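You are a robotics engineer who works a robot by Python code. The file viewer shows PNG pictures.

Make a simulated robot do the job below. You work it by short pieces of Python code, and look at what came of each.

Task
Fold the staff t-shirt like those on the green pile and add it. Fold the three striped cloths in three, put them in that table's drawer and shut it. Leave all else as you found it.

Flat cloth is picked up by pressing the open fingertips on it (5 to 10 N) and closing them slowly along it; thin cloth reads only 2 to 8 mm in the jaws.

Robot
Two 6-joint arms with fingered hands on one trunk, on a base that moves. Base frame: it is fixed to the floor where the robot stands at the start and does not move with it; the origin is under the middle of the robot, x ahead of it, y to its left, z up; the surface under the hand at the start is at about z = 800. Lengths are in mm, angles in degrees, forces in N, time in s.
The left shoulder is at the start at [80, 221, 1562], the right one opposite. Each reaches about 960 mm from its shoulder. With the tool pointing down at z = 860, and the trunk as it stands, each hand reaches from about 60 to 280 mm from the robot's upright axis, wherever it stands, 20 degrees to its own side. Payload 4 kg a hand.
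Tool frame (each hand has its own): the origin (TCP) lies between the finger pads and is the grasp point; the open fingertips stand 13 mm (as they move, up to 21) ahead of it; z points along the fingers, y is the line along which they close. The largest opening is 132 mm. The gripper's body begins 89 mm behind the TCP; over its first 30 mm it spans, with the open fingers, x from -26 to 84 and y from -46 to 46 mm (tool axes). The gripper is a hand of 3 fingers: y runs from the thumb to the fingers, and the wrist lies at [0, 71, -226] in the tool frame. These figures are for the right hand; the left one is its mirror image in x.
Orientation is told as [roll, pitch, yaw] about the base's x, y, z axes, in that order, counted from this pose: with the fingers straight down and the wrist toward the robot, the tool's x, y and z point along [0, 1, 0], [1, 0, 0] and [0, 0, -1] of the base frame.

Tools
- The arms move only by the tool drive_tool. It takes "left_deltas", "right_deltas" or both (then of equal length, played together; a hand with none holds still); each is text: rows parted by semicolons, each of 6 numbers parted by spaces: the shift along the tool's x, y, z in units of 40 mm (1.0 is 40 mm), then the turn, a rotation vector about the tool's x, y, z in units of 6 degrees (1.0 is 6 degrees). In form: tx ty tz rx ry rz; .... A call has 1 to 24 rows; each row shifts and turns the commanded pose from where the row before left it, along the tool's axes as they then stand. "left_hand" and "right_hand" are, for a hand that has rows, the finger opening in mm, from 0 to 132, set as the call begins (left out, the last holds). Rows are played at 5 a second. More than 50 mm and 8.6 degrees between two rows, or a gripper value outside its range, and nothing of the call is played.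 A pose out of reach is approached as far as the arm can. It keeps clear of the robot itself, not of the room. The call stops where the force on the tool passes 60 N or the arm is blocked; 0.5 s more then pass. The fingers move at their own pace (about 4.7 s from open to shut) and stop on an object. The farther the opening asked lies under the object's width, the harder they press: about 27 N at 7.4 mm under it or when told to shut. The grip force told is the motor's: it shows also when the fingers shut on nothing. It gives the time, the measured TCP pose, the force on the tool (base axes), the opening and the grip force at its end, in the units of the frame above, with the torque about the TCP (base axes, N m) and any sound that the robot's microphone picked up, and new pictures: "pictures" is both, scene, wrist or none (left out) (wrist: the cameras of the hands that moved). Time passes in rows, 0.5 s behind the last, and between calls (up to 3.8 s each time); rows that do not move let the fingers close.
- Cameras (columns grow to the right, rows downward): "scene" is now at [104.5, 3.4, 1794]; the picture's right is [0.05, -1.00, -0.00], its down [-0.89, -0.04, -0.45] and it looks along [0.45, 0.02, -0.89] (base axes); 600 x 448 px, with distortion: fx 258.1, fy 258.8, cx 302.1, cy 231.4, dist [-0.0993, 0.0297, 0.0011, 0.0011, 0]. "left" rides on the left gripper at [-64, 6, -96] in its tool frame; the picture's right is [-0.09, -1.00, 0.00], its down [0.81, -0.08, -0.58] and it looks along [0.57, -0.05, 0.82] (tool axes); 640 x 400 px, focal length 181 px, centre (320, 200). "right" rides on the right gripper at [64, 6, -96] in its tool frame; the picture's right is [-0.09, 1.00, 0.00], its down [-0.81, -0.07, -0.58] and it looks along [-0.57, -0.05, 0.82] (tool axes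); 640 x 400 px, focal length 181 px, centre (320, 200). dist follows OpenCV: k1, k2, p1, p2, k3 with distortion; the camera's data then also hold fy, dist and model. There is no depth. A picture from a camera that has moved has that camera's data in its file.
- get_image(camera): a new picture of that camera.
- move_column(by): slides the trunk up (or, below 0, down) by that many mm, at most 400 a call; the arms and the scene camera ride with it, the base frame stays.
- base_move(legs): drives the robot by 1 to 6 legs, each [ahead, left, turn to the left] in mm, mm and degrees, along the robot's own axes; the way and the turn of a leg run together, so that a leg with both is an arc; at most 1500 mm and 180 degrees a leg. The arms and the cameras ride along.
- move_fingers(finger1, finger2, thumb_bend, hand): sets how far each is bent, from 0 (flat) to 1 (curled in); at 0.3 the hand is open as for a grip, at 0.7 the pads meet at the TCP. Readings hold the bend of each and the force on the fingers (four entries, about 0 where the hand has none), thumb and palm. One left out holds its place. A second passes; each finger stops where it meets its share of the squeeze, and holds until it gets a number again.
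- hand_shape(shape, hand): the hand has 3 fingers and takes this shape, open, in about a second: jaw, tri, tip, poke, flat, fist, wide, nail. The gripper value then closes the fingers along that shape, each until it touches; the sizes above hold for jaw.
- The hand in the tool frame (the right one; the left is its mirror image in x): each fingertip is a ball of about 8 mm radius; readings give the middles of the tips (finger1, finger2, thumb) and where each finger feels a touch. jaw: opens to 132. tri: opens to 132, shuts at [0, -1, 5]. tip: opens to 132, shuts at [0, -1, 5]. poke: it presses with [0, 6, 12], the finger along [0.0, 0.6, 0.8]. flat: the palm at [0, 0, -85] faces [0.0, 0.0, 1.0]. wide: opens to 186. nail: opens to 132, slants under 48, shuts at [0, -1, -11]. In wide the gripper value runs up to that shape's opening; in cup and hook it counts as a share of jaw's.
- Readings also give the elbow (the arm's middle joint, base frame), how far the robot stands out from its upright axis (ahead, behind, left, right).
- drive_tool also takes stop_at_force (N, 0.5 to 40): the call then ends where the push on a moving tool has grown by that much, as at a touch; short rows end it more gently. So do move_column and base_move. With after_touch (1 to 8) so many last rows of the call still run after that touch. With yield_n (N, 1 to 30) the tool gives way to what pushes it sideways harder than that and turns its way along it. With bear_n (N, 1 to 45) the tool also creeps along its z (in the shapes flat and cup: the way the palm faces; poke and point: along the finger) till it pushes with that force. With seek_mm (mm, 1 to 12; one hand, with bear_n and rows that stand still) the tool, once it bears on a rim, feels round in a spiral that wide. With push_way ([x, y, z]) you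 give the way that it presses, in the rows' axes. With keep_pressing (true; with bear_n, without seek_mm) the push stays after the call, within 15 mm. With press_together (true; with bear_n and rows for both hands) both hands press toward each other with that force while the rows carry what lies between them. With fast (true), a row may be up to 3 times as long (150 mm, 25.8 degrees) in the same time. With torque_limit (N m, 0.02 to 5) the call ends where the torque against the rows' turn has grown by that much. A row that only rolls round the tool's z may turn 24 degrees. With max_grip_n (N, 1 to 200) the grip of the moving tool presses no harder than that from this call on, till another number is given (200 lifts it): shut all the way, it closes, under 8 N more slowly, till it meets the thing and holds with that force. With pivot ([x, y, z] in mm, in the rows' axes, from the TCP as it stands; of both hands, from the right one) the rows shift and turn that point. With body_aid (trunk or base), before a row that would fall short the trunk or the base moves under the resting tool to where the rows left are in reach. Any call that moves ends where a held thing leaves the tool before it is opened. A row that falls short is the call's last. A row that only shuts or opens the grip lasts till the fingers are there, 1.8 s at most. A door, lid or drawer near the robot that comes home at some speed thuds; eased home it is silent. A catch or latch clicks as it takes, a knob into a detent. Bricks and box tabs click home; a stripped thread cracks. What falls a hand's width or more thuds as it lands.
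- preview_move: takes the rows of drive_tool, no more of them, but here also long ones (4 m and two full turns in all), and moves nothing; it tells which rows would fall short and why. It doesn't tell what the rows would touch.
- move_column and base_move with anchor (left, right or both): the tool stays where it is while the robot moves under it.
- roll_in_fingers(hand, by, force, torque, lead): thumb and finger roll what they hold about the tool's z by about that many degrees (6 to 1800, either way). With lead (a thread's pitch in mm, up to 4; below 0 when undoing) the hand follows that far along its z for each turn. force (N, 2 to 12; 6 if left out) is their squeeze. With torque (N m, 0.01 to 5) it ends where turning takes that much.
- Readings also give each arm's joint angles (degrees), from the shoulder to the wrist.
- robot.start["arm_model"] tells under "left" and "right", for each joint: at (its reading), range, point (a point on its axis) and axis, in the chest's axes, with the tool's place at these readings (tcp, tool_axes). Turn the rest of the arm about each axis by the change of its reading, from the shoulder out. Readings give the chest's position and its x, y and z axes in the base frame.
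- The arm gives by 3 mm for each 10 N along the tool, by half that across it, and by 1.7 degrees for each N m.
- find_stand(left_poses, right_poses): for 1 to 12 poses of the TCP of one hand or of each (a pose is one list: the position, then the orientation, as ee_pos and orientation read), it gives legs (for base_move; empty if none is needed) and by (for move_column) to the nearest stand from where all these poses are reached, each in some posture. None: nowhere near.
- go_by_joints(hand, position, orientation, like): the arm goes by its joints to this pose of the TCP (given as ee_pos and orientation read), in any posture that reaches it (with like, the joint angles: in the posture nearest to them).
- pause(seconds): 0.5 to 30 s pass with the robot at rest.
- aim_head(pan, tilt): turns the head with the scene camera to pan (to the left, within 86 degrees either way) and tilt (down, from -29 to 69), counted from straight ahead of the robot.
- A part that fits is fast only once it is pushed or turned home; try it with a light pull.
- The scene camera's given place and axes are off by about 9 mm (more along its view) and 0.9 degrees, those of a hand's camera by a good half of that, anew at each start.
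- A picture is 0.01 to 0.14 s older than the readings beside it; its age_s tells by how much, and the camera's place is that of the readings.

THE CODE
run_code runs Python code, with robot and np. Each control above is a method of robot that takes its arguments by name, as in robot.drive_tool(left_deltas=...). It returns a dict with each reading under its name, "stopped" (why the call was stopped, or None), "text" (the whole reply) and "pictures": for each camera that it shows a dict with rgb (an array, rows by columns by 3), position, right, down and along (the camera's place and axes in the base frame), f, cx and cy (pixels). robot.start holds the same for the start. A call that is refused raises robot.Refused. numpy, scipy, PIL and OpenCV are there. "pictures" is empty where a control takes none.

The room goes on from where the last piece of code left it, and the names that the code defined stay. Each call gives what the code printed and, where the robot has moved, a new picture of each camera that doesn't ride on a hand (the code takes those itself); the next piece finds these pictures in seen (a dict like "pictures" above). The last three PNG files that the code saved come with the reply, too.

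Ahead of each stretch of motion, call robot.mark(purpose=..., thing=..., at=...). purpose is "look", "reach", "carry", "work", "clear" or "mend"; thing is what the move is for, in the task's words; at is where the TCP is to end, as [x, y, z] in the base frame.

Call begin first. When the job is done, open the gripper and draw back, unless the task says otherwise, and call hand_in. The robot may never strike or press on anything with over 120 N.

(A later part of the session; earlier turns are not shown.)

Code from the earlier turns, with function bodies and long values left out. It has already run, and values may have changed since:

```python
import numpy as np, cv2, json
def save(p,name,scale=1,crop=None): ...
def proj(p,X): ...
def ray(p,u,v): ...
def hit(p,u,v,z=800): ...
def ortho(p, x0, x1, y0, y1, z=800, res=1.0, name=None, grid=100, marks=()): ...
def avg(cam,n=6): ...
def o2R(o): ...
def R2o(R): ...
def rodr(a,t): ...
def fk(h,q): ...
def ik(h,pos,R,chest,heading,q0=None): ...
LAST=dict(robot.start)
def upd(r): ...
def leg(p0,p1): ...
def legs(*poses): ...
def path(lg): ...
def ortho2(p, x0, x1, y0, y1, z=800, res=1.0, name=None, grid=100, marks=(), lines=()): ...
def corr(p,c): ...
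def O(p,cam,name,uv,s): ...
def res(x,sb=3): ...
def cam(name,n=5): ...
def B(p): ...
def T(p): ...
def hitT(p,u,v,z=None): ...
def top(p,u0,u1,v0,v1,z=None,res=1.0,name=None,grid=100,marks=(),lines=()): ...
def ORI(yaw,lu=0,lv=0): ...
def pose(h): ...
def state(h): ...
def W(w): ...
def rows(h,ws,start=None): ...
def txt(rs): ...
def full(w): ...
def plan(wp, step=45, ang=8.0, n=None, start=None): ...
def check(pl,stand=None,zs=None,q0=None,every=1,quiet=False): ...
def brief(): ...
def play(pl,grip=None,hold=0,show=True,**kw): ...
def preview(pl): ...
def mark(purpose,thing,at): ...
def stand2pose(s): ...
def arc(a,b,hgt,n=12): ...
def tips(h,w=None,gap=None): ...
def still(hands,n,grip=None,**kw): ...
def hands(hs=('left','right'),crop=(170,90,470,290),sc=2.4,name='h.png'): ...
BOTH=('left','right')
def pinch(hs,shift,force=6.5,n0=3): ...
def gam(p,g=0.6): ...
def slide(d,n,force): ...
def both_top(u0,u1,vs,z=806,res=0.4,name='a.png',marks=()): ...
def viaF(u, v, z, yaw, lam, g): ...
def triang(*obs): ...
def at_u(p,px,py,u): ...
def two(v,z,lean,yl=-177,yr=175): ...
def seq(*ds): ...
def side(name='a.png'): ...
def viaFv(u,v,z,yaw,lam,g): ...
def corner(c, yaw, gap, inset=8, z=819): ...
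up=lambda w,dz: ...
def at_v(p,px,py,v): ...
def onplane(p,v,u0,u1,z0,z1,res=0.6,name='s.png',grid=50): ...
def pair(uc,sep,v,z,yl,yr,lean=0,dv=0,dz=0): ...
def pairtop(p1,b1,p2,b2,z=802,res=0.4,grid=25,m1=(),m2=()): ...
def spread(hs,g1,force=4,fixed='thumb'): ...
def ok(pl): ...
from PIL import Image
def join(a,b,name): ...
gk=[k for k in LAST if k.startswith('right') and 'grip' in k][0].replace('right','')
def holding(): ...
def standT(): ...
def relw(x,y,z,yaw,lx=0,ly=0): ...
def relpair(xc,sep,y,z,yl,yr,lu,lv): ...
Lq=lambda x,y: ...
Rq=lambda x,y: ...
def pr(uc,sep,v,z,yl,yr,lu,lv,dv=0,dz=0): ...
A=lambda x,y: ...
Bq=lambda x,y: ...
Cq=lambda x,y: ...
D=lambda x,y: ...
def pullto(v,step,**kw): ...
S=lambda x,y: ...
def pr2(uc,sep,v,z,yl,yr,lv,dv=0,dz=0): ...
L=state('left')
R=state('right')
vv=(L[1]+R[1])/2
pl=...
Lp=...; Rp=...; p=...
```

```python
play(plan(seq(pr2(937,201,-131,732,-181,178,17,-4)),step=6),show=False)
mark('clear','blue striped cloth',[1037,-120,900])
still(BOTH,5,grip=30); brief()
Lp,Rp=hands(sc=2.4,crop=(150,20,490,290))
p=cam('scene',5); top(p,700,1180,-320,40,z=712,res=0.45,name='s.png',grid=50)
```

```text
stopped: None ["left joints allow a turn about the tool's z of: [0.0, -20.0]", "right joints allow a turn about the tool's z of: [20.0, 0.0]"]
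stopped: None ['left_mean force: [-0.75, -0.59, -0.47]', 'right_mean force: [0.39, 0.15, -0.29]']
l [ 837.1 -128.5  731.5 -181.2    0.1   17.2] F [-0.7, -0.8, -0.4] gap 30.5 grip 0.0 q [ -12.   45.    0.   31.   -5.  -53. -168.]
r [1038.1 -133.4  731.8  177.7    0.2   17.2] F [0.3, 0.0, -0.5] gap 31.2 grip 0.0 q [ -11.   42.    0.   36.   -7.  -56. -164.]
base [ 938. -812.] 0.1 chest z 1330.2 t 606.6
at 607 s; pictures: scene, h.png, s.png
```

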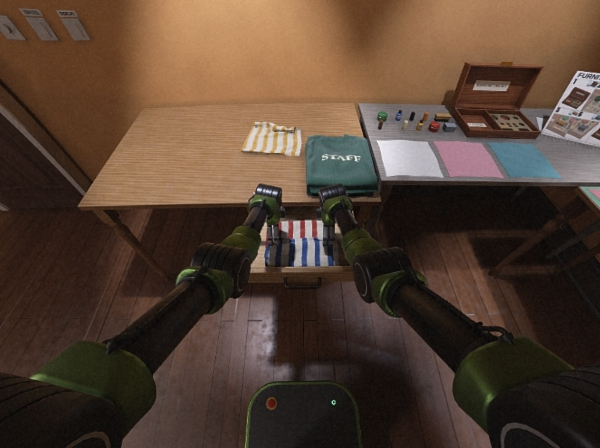

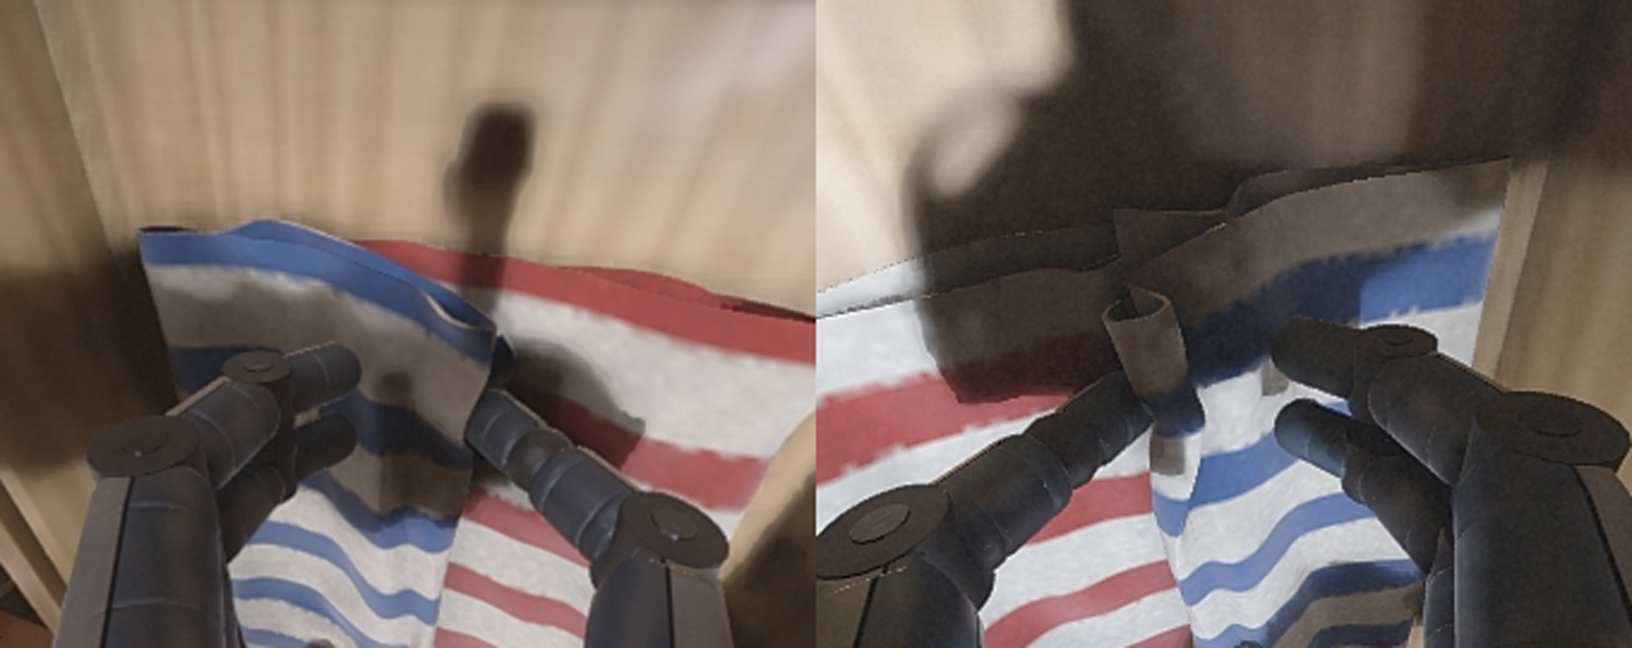

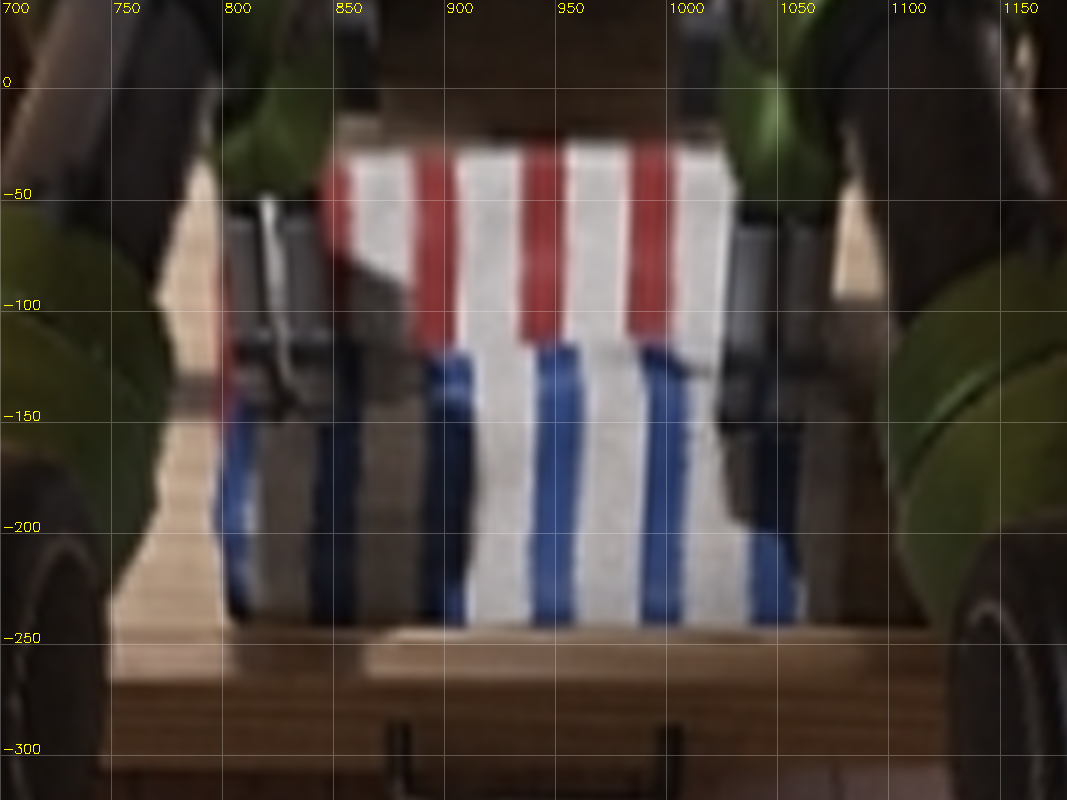

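```python
pl=plan(seq(pr2(937,201,-113,738,-181,178,12,-3),pr2(937,201,-112,780,-181,179,4,-2),pr2(937,206,-190,900,-180,180,-4)),step=22,ang=6)
check(pl,quiet=True)
if ok(pl):
    play(pl,grip={'left':32,'right':32})
    Lp,Rp=hands(crop=(0,0,640,400),sc=1.2)
    pairtop(Lp,(740,950,-300,10),Rp,(930,1140,-300,10),z=712,res=0.3)
    p=cam('scene',5); top(p,700,1180,-320,40,z=712,res=0.45,name='s.png',grid=50)
```

```text
left worst 0.0 maxdq 16 elbow zmin 987
right worst 0.0 maxdq 15 elbow zmin 987
stopped: None ["left joints allow a turn about the tool's z of: [0.0, -80.0]", "right joints allow a turn about the tool's z of: [80.0, 0.0]"]
l [ 834.  -191.   900.6 -179.7    0.1   -4.2] F [-0.4, 0.7, 0.4] gap 31.9 grip 0.0 q [ -15.   18.    0.  102.  -11.  -76. -166.]
r [1039.8 -191.3  900.1  180.4   -0.2   -4.1] F [0.6, 0.3, 0.4] gap 32.9 grip 0.2 q [ -14.   18.    0.  102.  -10.  -77. -168.]
base [ 938. -812.] 0.1 chest z 1330.2 t 609.9
at 610 s; pictures: scene, h.png, a.png, s.png
```

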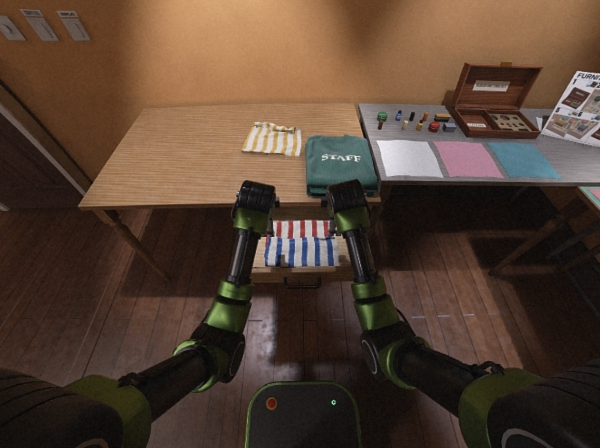

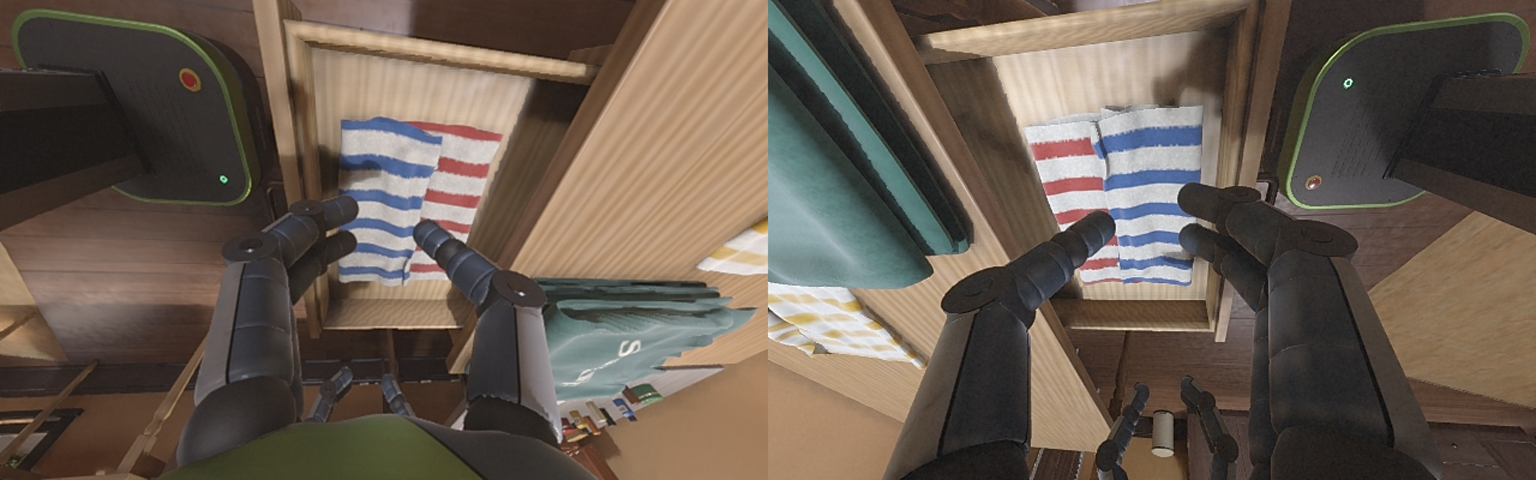

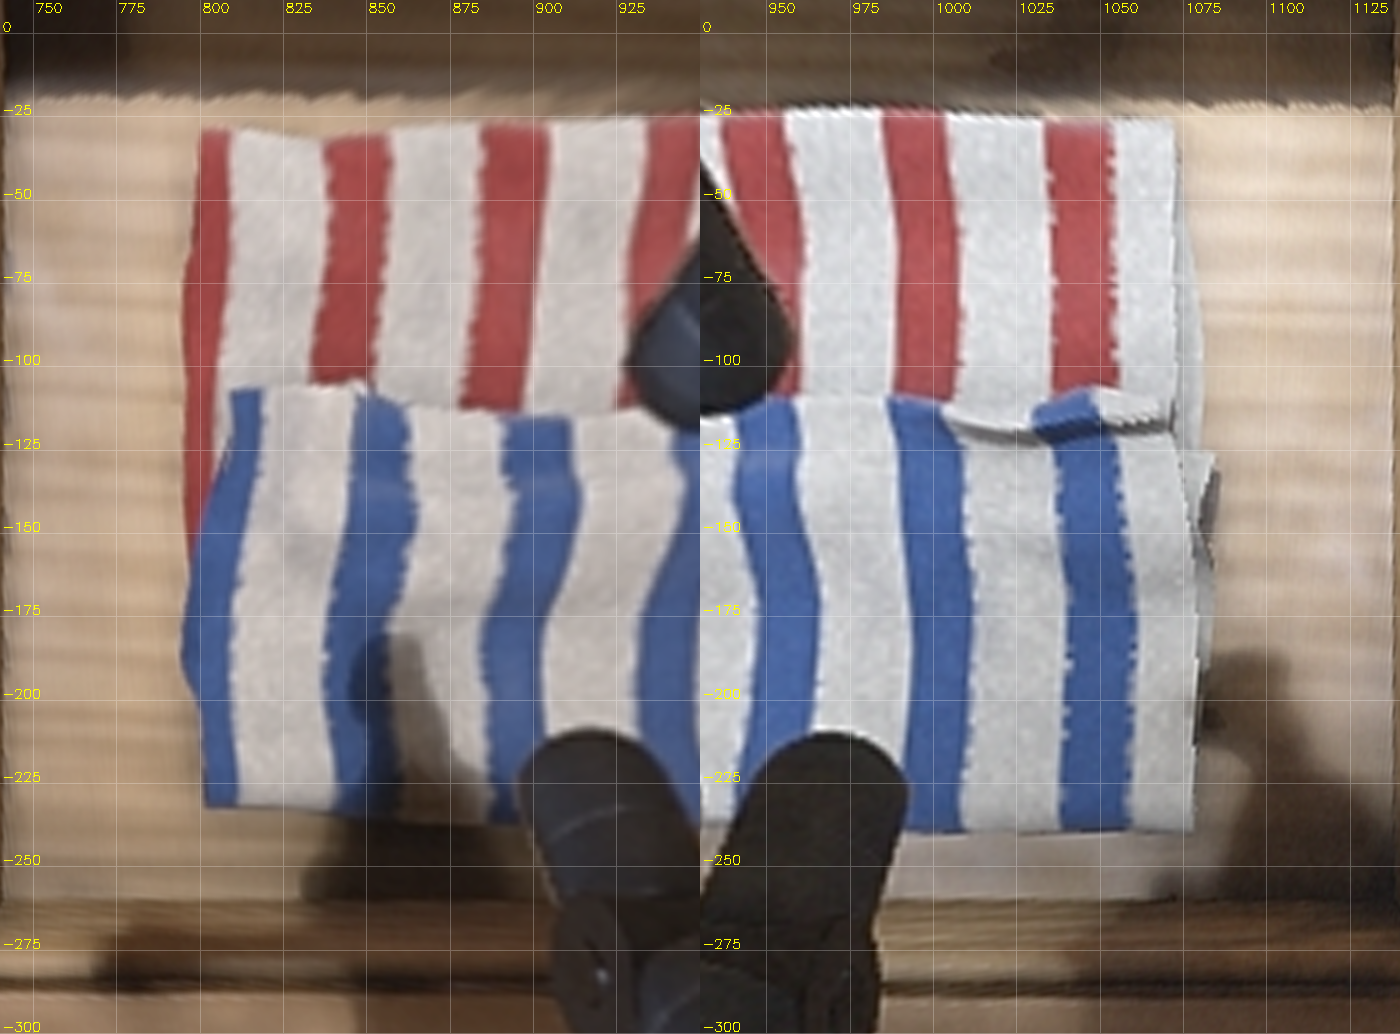

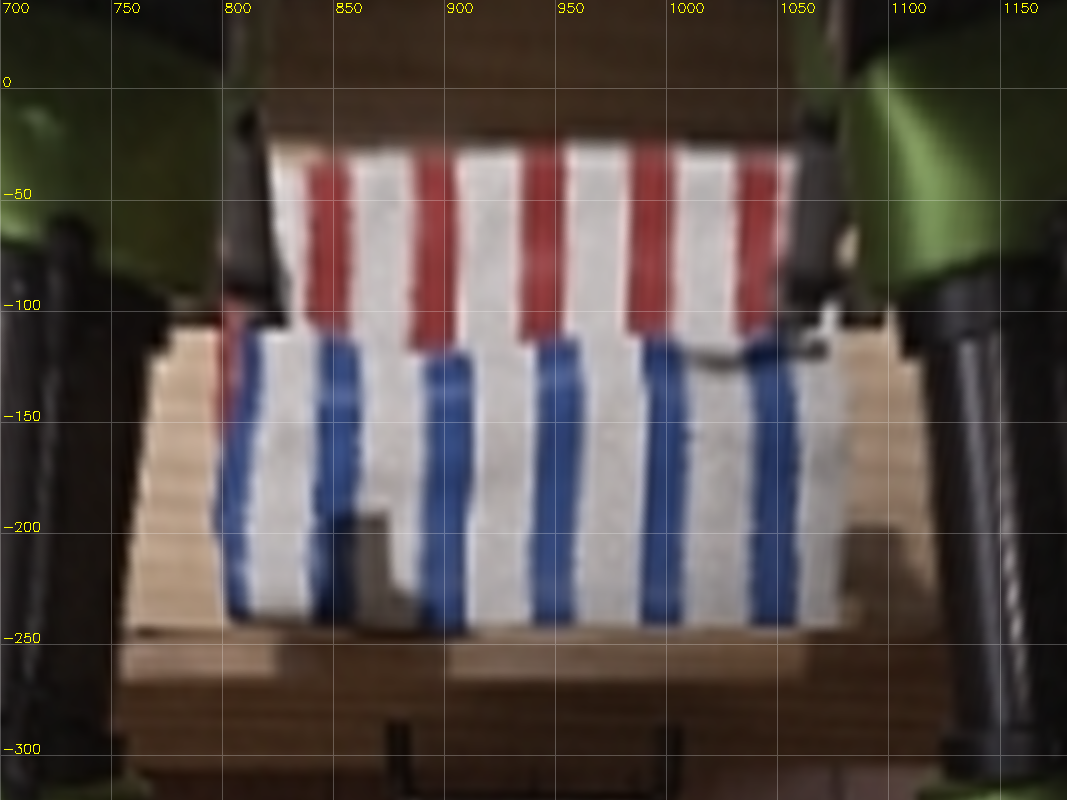

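```python
st=(712,-345,-7)
mark('reach','yellow striped cloth',[890,259,900])
r=upd(robot.base_move(legs=legs(stand2pose(st)))); print(r['stopped']); brief()
Lp,Rp=hands(crop=(0,0,640,400),sc=1.2)
pairtop(Lp,(630,810,240,450),Rp,(800,980,240,450),z=806,res=0.25)
```

```text
None
l [ 679.2  297.1  901.6 -186.3   -0.4   -4.3] F [-0.4, 0.2, 0.1] gap 31.9 grip 0.1 q [ -15.   18.    0.  102.  -11.  -77. -166.]
r [883.5 273.1 901.1 173.8  -0.7  -4.2] F [0.6, 0.3, -0.5] gap 32.9 grip 0.0 q [ -14.   18.    0.  102.  -10.  -77. -168.]
base [ 709. -332.] -6.6 chest z 1330.2 t 613.3
at 613 s; pictures: scene, h.png, a.png
```

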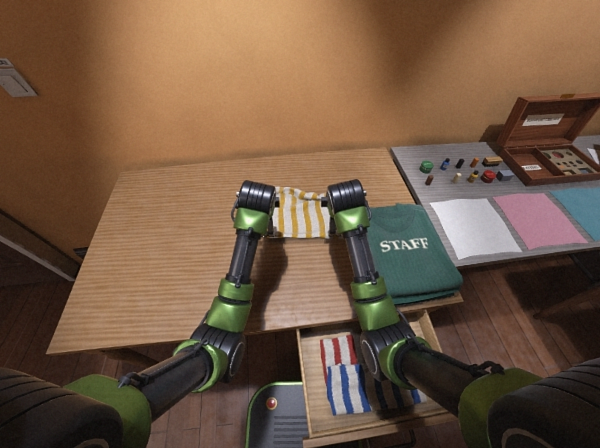

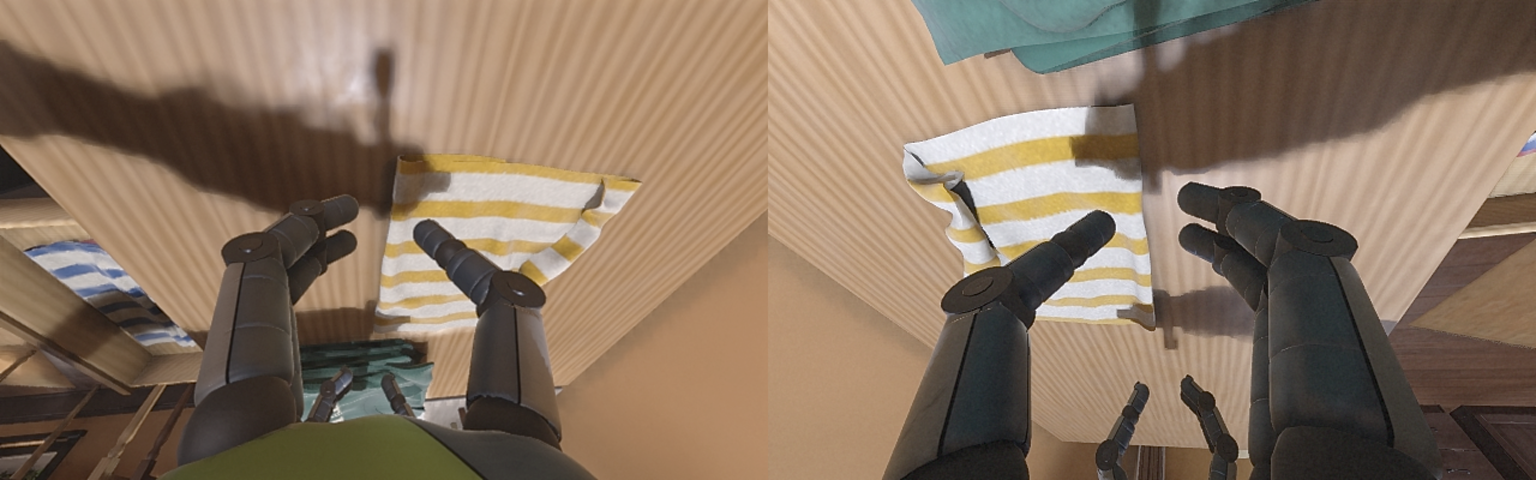

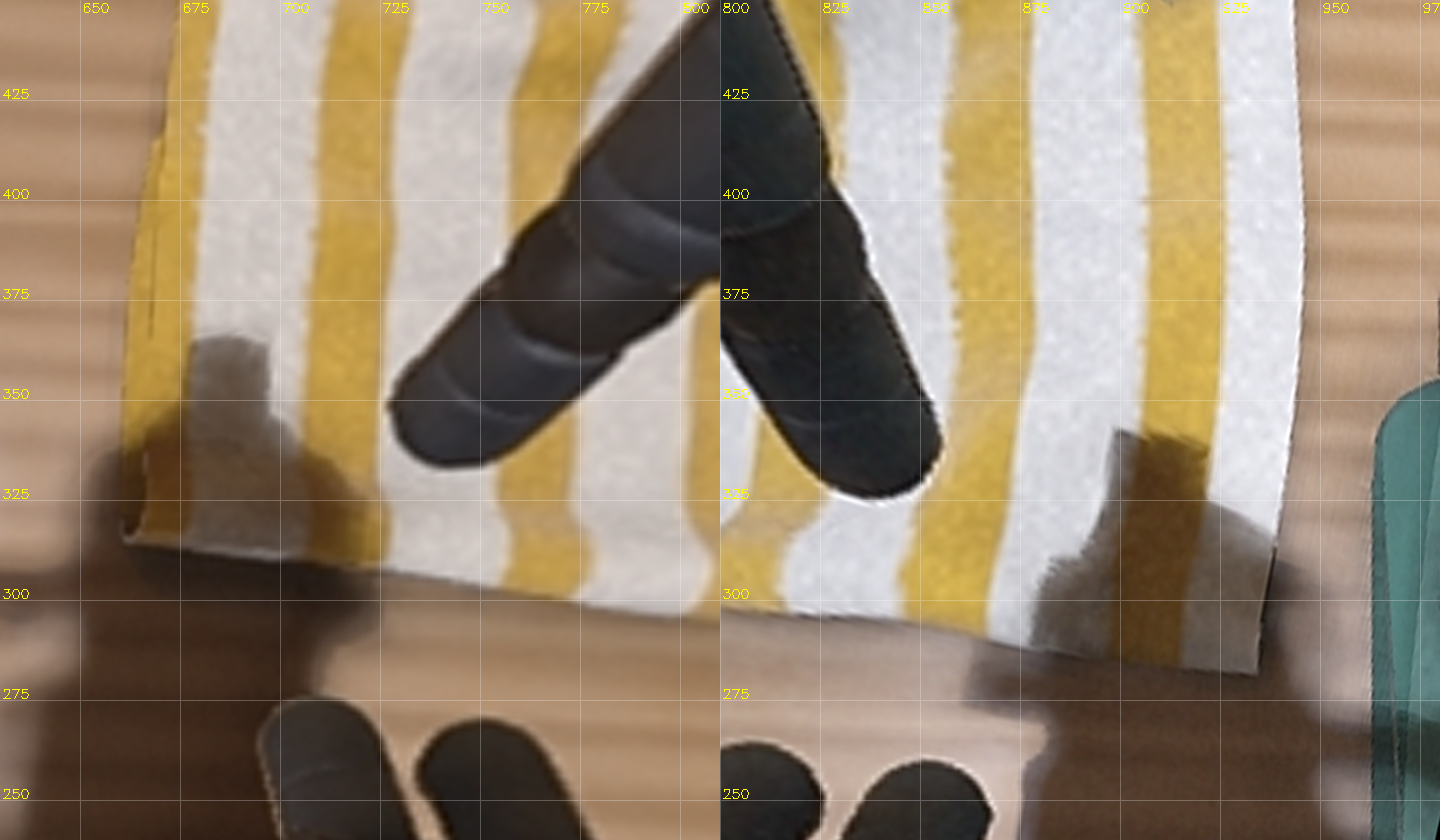

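```python
gl=[696.5,322.5,821,-186.5,-0.4,-3]; gr=[899.5,297,821,173,-0.4,-3]
pl=plan({'left':[[694,318,858,-186.5,-0.4,-3.4],gl],'right':[[897,292,858,173,-0.4,-3.4],gr]},step=22)
check(pl,quiet=True); print(tips('left',gl,32).round(1),tips('right',gr,32).round(1))
if ok(pl):
    mark('reach','yellow striped cloth',gr)
    play(pl)
    Lp,Rp=hands(sc=2.4,name='a.png')
    mark('work','yellow striped cloth',[901,309,816])
    pinch(BOTH,{'left':-12,'right':-12},force=6,n0=5)
    Lp,Rp=hands(sc=2.4)
```

```text
left worst 0.0 maxdq 5 elbow zmin 990
right worst 0.0 maxdq 4 elbow zmin 988
[[705.7 297.6 815.1]
 [681.9 300.3 815. ]
 [699.3 347.  818.6]] [[908.5 272.  815. ]
 [884.7 274.9 815. ]
 [902.5 321.5 818.6]]
stopped: None ["left joints allow a turn about the tool's z of: [0.0, -110.0]", "right joints allow a turn about the tool's z of: [110.0, 0.0]"]
l [ 695.9  323.2  819.7 -186.4   -0.2   -2.9] F [-0.7, 0.4, 0.7] gap 31.9 grip 0.0 q [ -16.   20.    0.   85.  -12.  -64. -163.]
r [898.8 298.8 819.3 173.2  -0.7  -3.1] F [0.3, 0.2, 0.4] gap 32.9 grip 0.2 q [ -12.   18.    0.   88.  -10.  -64. -167.]
base [ 708. -331.] -6.6 chest z 1330.2 t 615.6
stopped: None ['left_mean force: [-1.08, -0.07, 3.28]', 'left_touch: [[-10.4, 24.3, 14.1], [12.0, 22.6, 14.1], -]', 'right_mean force: [0.64, -0.56, 3.49]', 'right_touch: [[10.0, 22.4, 14.0], [-13.0, 22.8, 14.0], -]']
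None
l [ 698.   336.   815.1 -186.4   -0.2   -3. ] F [0.6, -0.3, 5.6] gap 0.0 grip 27.2 q [ -15.   22.    0.   81.  -12.  -62. -163.]
r [899.6 311.7 815.1 173.2  -0.6  -3.4] F [-0.6, -0.2, 5.5] gap 0.0 grip 27.1 q [ -12.   20.    0.   84.  -10.  -62. -167.]
base [ 708. -331.] -6.6 chest z 1330.2 t 619.3
[[-11.8, 5.5, 6.0], [11.8, 5.0, 5.4], [0.3, -8.6, 3.7]]
[[12.5, 4.8, 5.9], [-11.8, 5.9, 5.3], [0.1, -5.6, 4.4]]
at 619 s; pictures: scene, a.png, h.png
```

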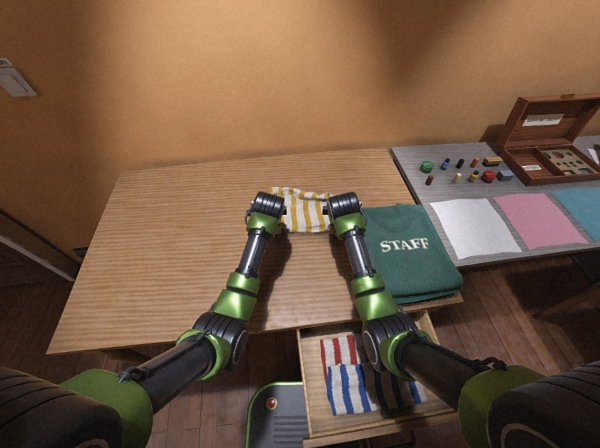

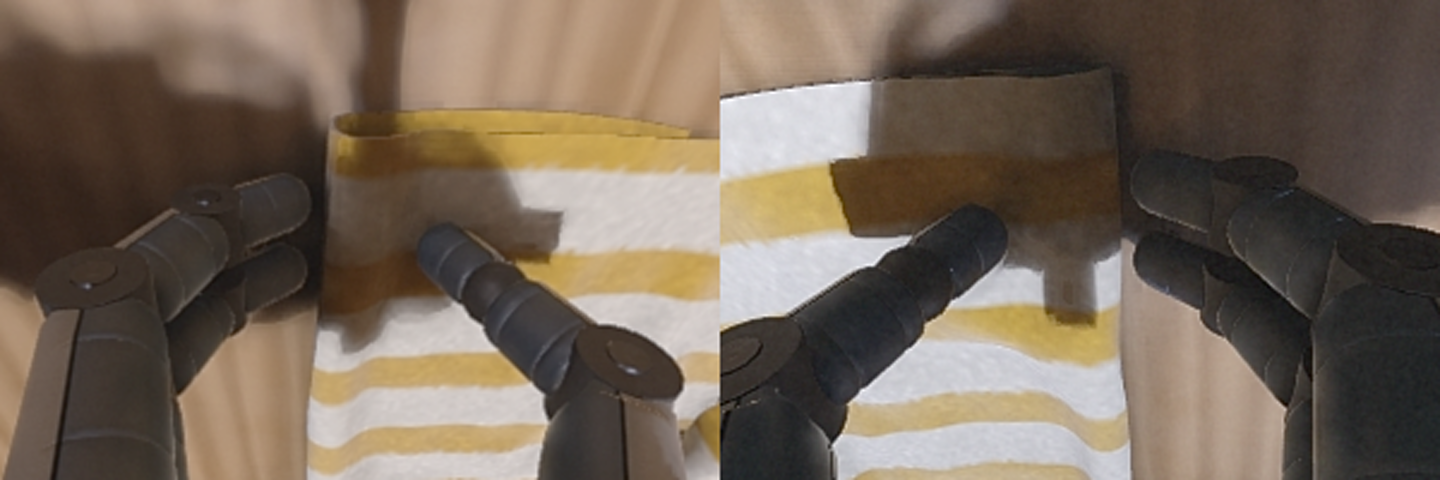

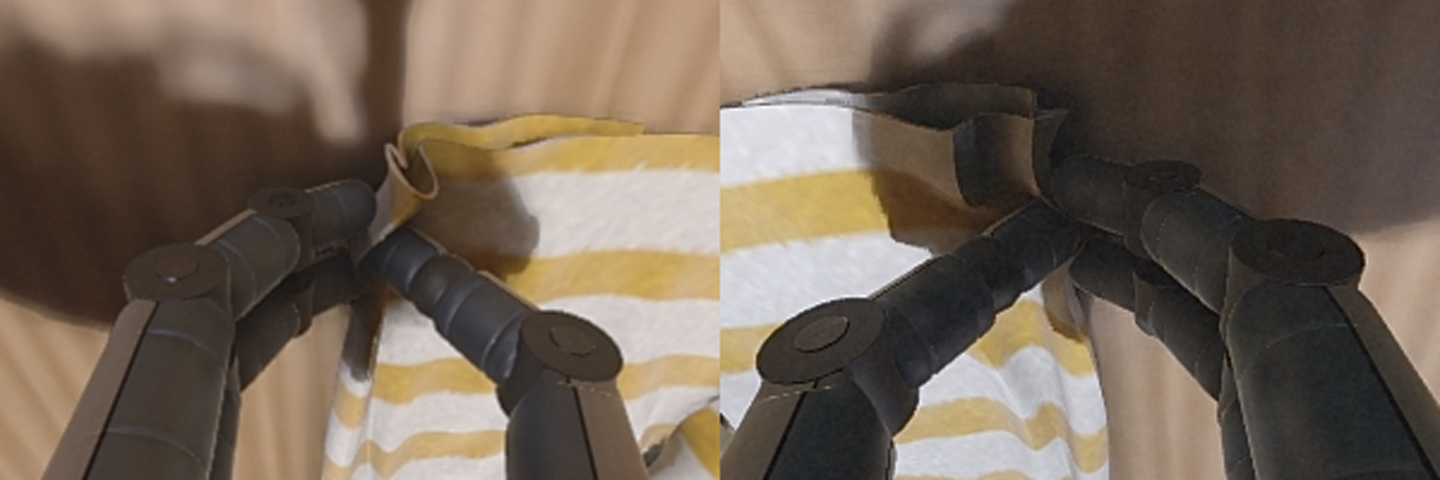

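```python
print(state('left'),state('right'),standT())
```

```text
[ 697.98  336.04  815.1  -186.4    -0.23   -2.99] [899.64 311.74 815.1  173.19  -0.6   -3.35] (np.float64(708.4147010145098), np.float64(-331.42791280536807), -6.599999999999994)
at 619 s; pictures: none, as the robot has not moved
```

```python
brief()
S=cam('scene',3); save(gam(S,.8),'sc.png',2)
top(gam(S,.8),500,1300,-350,780,z=800,res=1.2,name='t.png')
Lp,Rp=hands()
```

```text
l [ 698.   336.   815.1 -186.4   -0.2   -3. ] F [0.6, -0.3, 5.6] gap 0.0 grip 27.2 q [ -15.   22.    0.   81.  -12.  -62. -163.]
r [899.6 311.7 815.1 173.2  -0.6  -3.4] F [-0.6, -0.2, 5.5] gap 0.0 grip 27.1 q [ -12.   20.    0.   84.  -10.  -62. -167.]
base [ 708. -331.] -6.6 chest z 1330.2 t 619.3
at 619 s; pictures: sc.png, t.png, h.png
```

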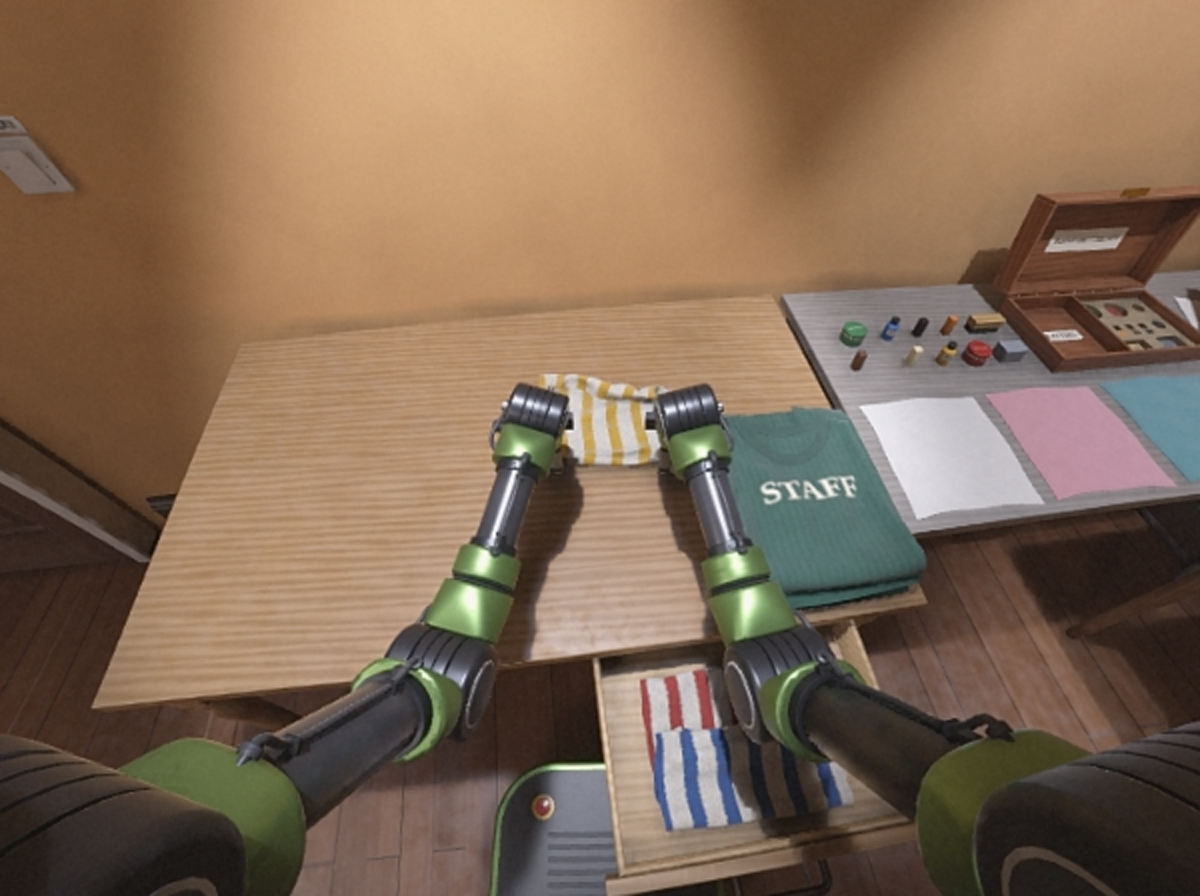

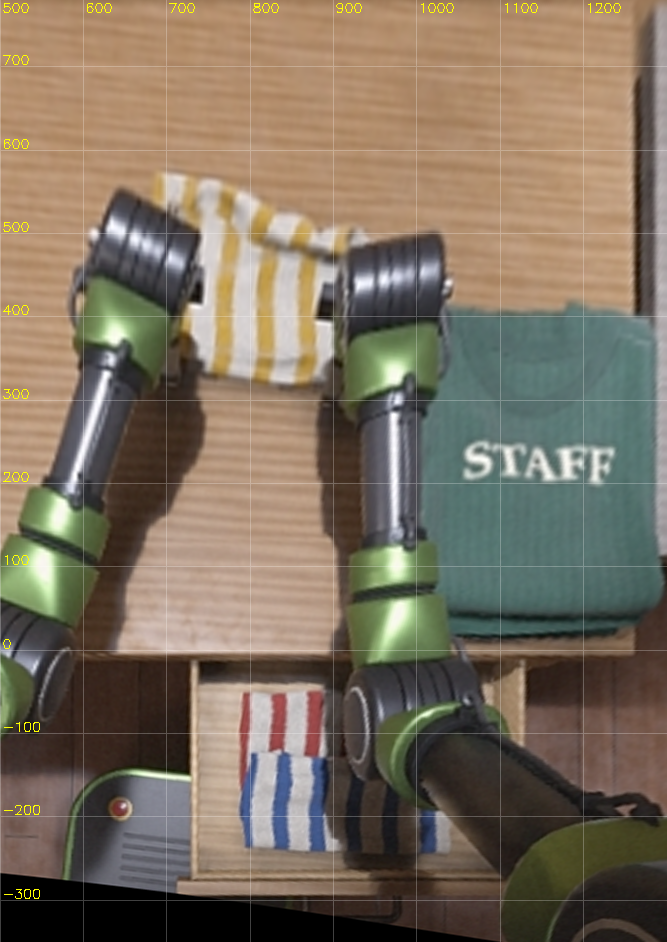

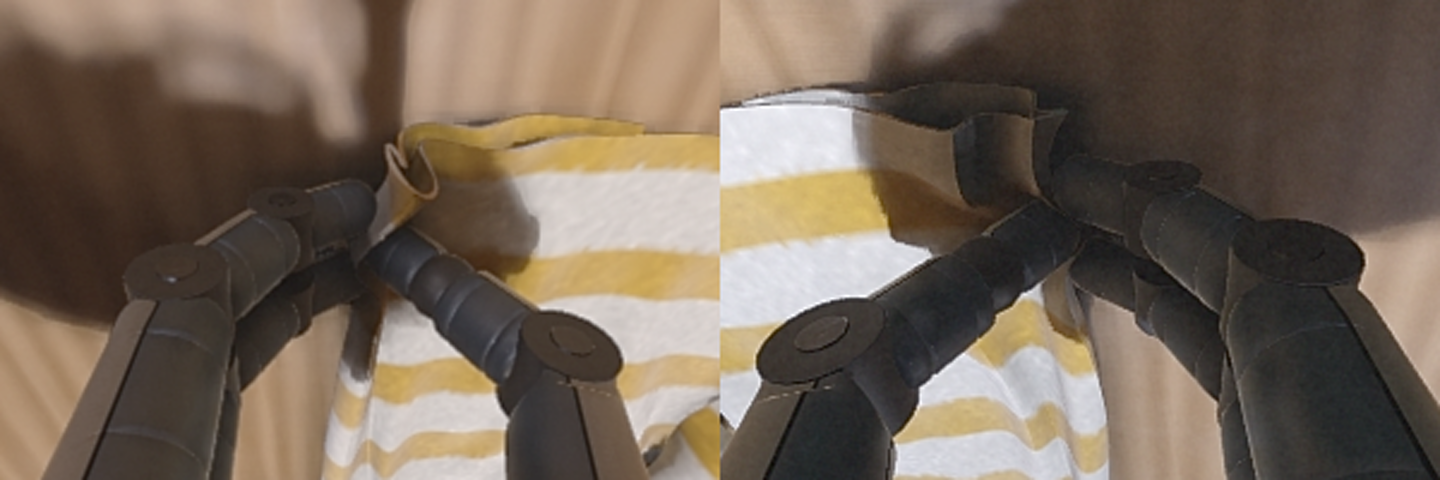

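```python
wp=seq(relpair(13,201,672,850,-179.5,179.5,0,-5),relpair(8,200,695,960,-178.5,178.5,0,-12),relpair(0,199,685,1135,-177,177,0,-22))
pl=plan(wp,step=28); print(len(pl['left'])); check(pl,every=4); print(ok(pl))
for h in BOTH: print(pl[h][:4].round())
```

```text
12
l [ 699.  344.  841. -186.   -0.   -4.] [ -15.   23.    0.   83.  -12.  -63. -163.] e0 elbow [ 564.  -59. 1001.]
l [ 697.  369.  946. -185.   -1.  -11.] [ -15.   27.    0.   93.  -13.  -71. -165.] e0 elbow [ 572.  -37. 1015.]
l [ 693.  368. 1054. -184.   -2.  -17.] [ -15.   32.    0.  104.  -14.  -79. -167.] e0 elbow [ 582.  -16. 1032.]
l [ 688.  360. 1135. -184.   -3.  -22.] [ -15.   37.    0.  110.  -15.  -86. -169.] e0 elbow [ 592.    7. 1053.]
left worst 0.0 maxdq 3 elbow zmin 1001
r [899. 320. 841. 173.  -1.  -5.] [ -12.   22.    0.   85.  -10.  -63. -167.] e0 elbow [ 920. -104.  998.]
r [896. 346. 946. 172.  -1. -11.] [ -13.   27.    0.   94.  -11.  -71. -167.] e0 elbow [ 915.  -78. 1013.]
r [ 891.  345. 1054.  171.   -2.  -17.] [ -14.   31.    0.  104.  -13.  -79. -168.] e0 elbow [ 907.  -54. 1031.]
r [ 886.  338. 1135.  170.   -3.  -22.] [ -15.   37.    0.  110.  -15.  -86. -169.] e0 elbow [ 898.  -28. 1053.]
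right worst 0.0 maxdq 3 elbow zmin 998
True
[[ 699.  344.  841. -186.   -0.   -4.]
 [ 699.  351.  867. -186.   -1.   -6.]
 [ 698.  358.  893. -186.   -1.   -8.]
 [ 698.  365.  919. -185.   -1.   -9.]]
[[899. 320. 841. 173.  -1.  -5.]
 [898. 328. 867. 173.  -1.  -6.]
 [897. 335. 893. 173.  -1.  -8.]
 [897. 342. 919. 172.  -1.  -9.]]
at 619 s; pictures: scene
```

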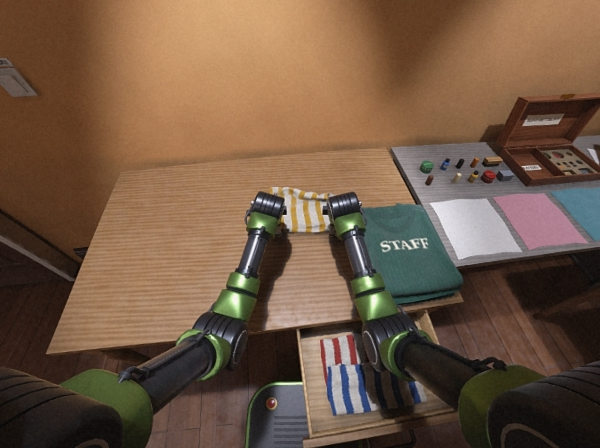

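```python
mark('carry','yellow striped cloth',pl['right'][-1])
r=play({h:pl[h][:3] for h in BOTH},show=False)
print([LAST[h+gk] for h in BOTH],[LAST[h+'_finger_gap'] for h in BOTH])
if holding() and not r['stopped']:
    r=play({h:pl[h][3:] for h in BOTH})
else: brief()
S=cam('scene',3); save(gam(S,.8),'sc.png',3,(150,100,480,350))
Lp,Rp=hands(crop=(0,0,640,400),sc=1.3)
```

```text
stopped: None ["left joints allow a turn about the tool's z of: [0.0, -100.0]", "right joints allow a turn about the tool's z of: [100.0, 0.0]"]
[27.1, 27.4] [0.0, 0.0]
stopped: None ["left joints allow a turn about the tool's z of: [0.0, -70.0]", "right joints allow a turn about the tool's z of: [70.0, 0.0]"]
l [ 688.5  359.7 1135.2 -183.7   -2.6  -21.8] F [0.2, 0.6, -0.1] gap 0.0 grip 27.2 q [ -16.   36.    0.  111.  -16.  -87. -169.]
r [ 885.5  337.3 1134.6  170.8   -2.5  -21.8] F [1.0, 0.2, 0.3] gap 0.0 grip 27.0 q [ -15.   36.    0.  111.  -15.  -87. -170.]
base [ 708. -331.] -6.6 chest z 1330.2 t 623.1
at 625 s; pictures: scene, sc.png, h.png
```

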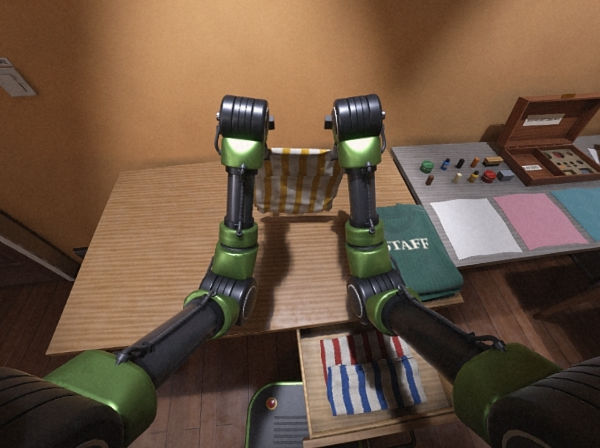

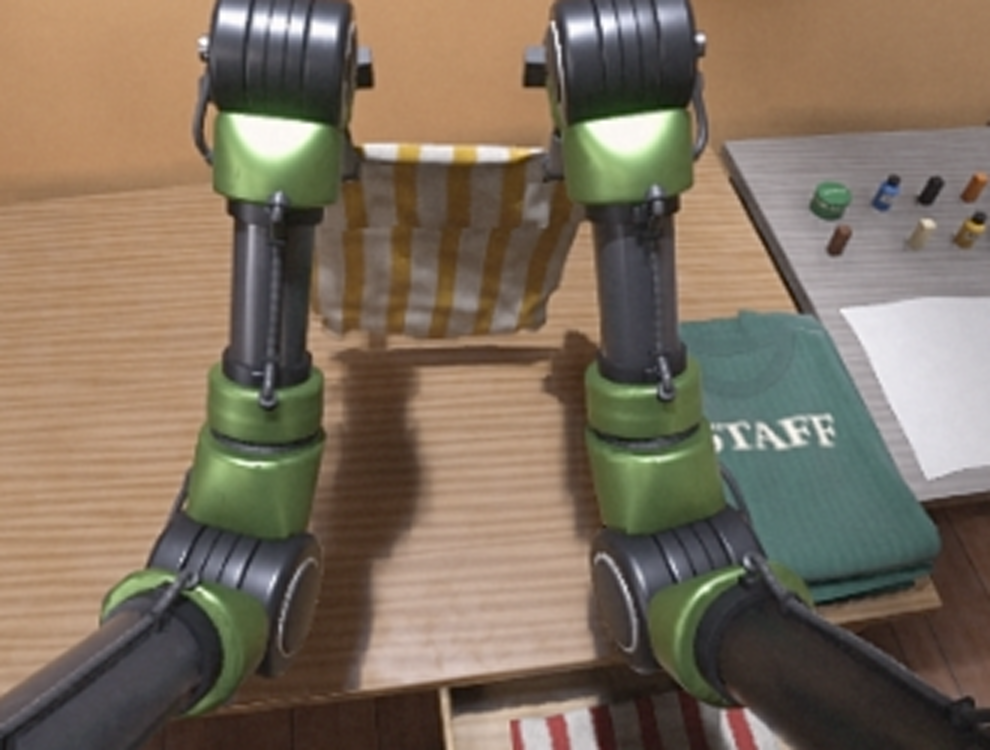

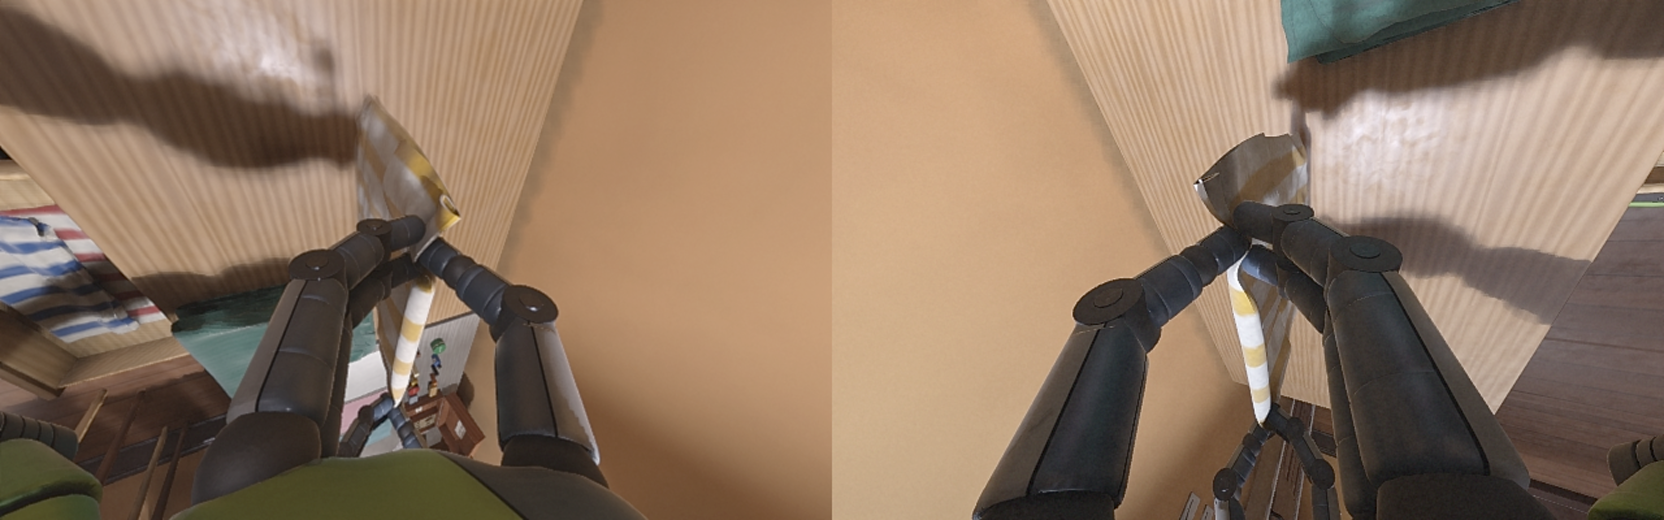

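```python
def hangpic(p,off=8,half=200,dz=360,res=0.5,name='s.png'):
    a,b=state('left')[:3],state('right')[:3]; c=(a+b)/2; e=(b-a); e[2]=0; e/=np.linalg.norm(e); n=np.array([-e[1],e[0],0])
    xs=np.arange(-half,half,res); zs=np.arange(30,-dz,-res); X,Z=np.meshgrid(xs,zs)
    P=c+off*n+X[...,None]*e+Z[...,None]*np.array([0,0,1.])
    uv=proj(p,B(P)).astype(np.float32); im=cv2.remap(p['rgb'],uv[...,0],uv[...,1],cv2.INTER_CUBIC); ov=im.copy()
    for x in range(-half,half,50):
        k=int((x+half)/res); cv2.line(ov,(k,0),(k,im.shape[0]),(255,255,255),1)
        for I in(im,ov): cv2.putText(I,str(x),(k+2,12),0,.45,(255,255,0),1)
    for z in range(0,dz,50):
        k=int((30+z)/res); cv2.line(ov,(0,k),(im.shape[1],k),(255,255,255),1)
        for I in(im,ov): cv2.putText(I,str(z),(2,k-2),0,.45,(255,255,0),1)
    Image.fromarray(cv2.addWeighted(im,.75,ov,.25,0)).save(name)
S=cam('scene',8); hangpic(gam(S,.7))
save(gam(S,.6),'sc.png',8,(240,135,360,230))
```

```text
at 626 s; pictures: s.png, sc.png
```

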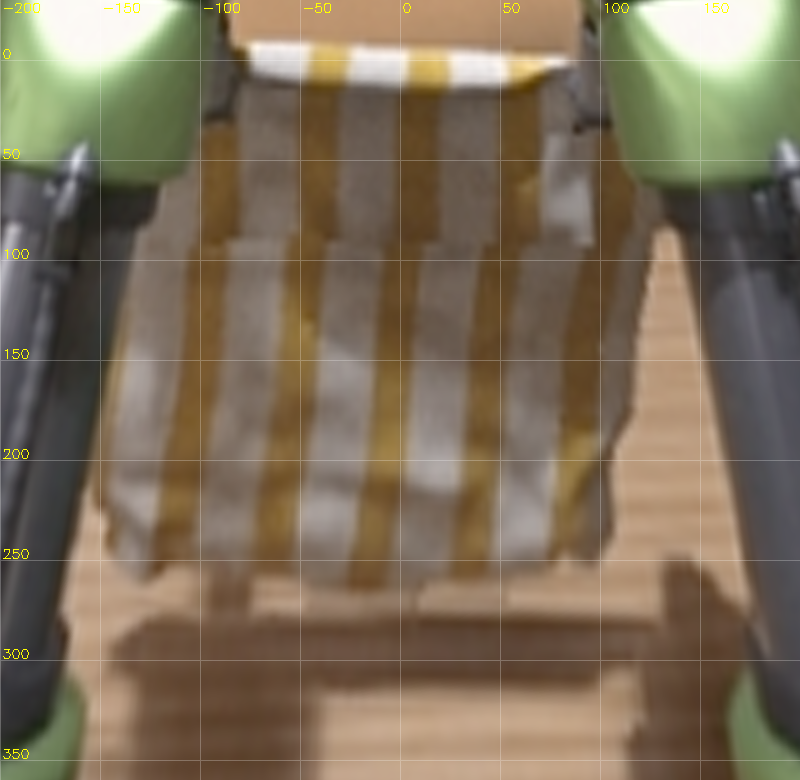

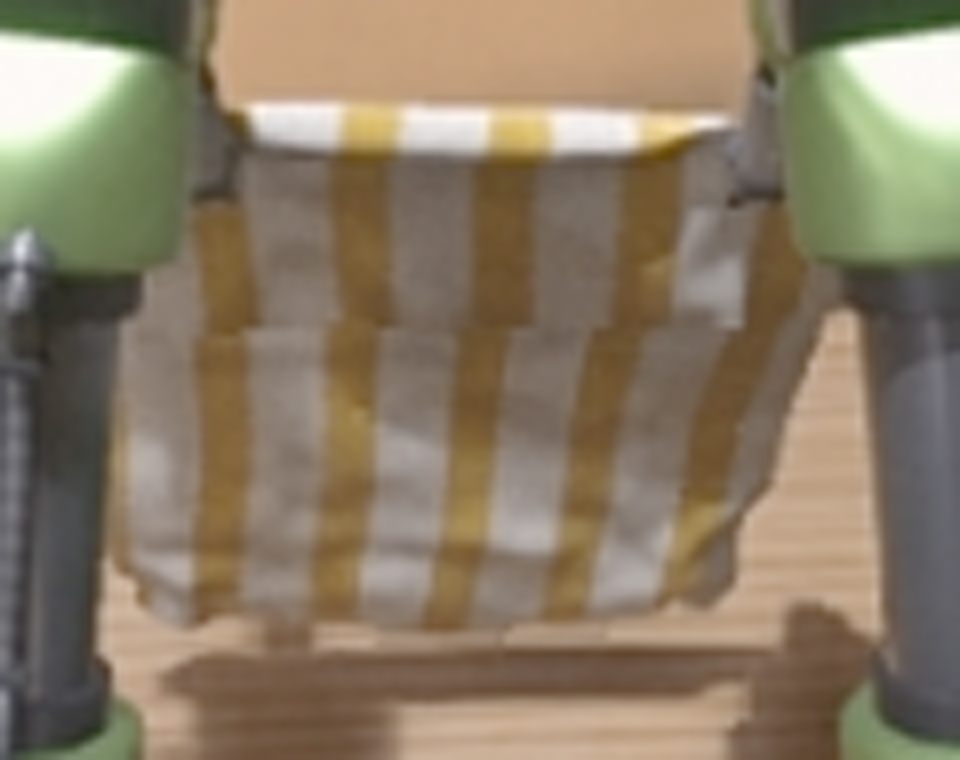

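```python
Lp=cam('left',8); Rp=cam('right',8)
a=gam(Lp,.7)['rgb'][55:205,250:380]; b=gam(Rp,.6)['rgb'][70:220,260:390]
save(np.hstack([a,b]),'h.png',6)
a=gam(Lp,.7)['rgb'][190:340,250:380]; b=gam(Rp,.6)['rgb'][190:340,260:390]
save(np.hstack([a,b]),'h2.png',6)
```

```text
at 626 s; pictures: h.png, h2.png
```

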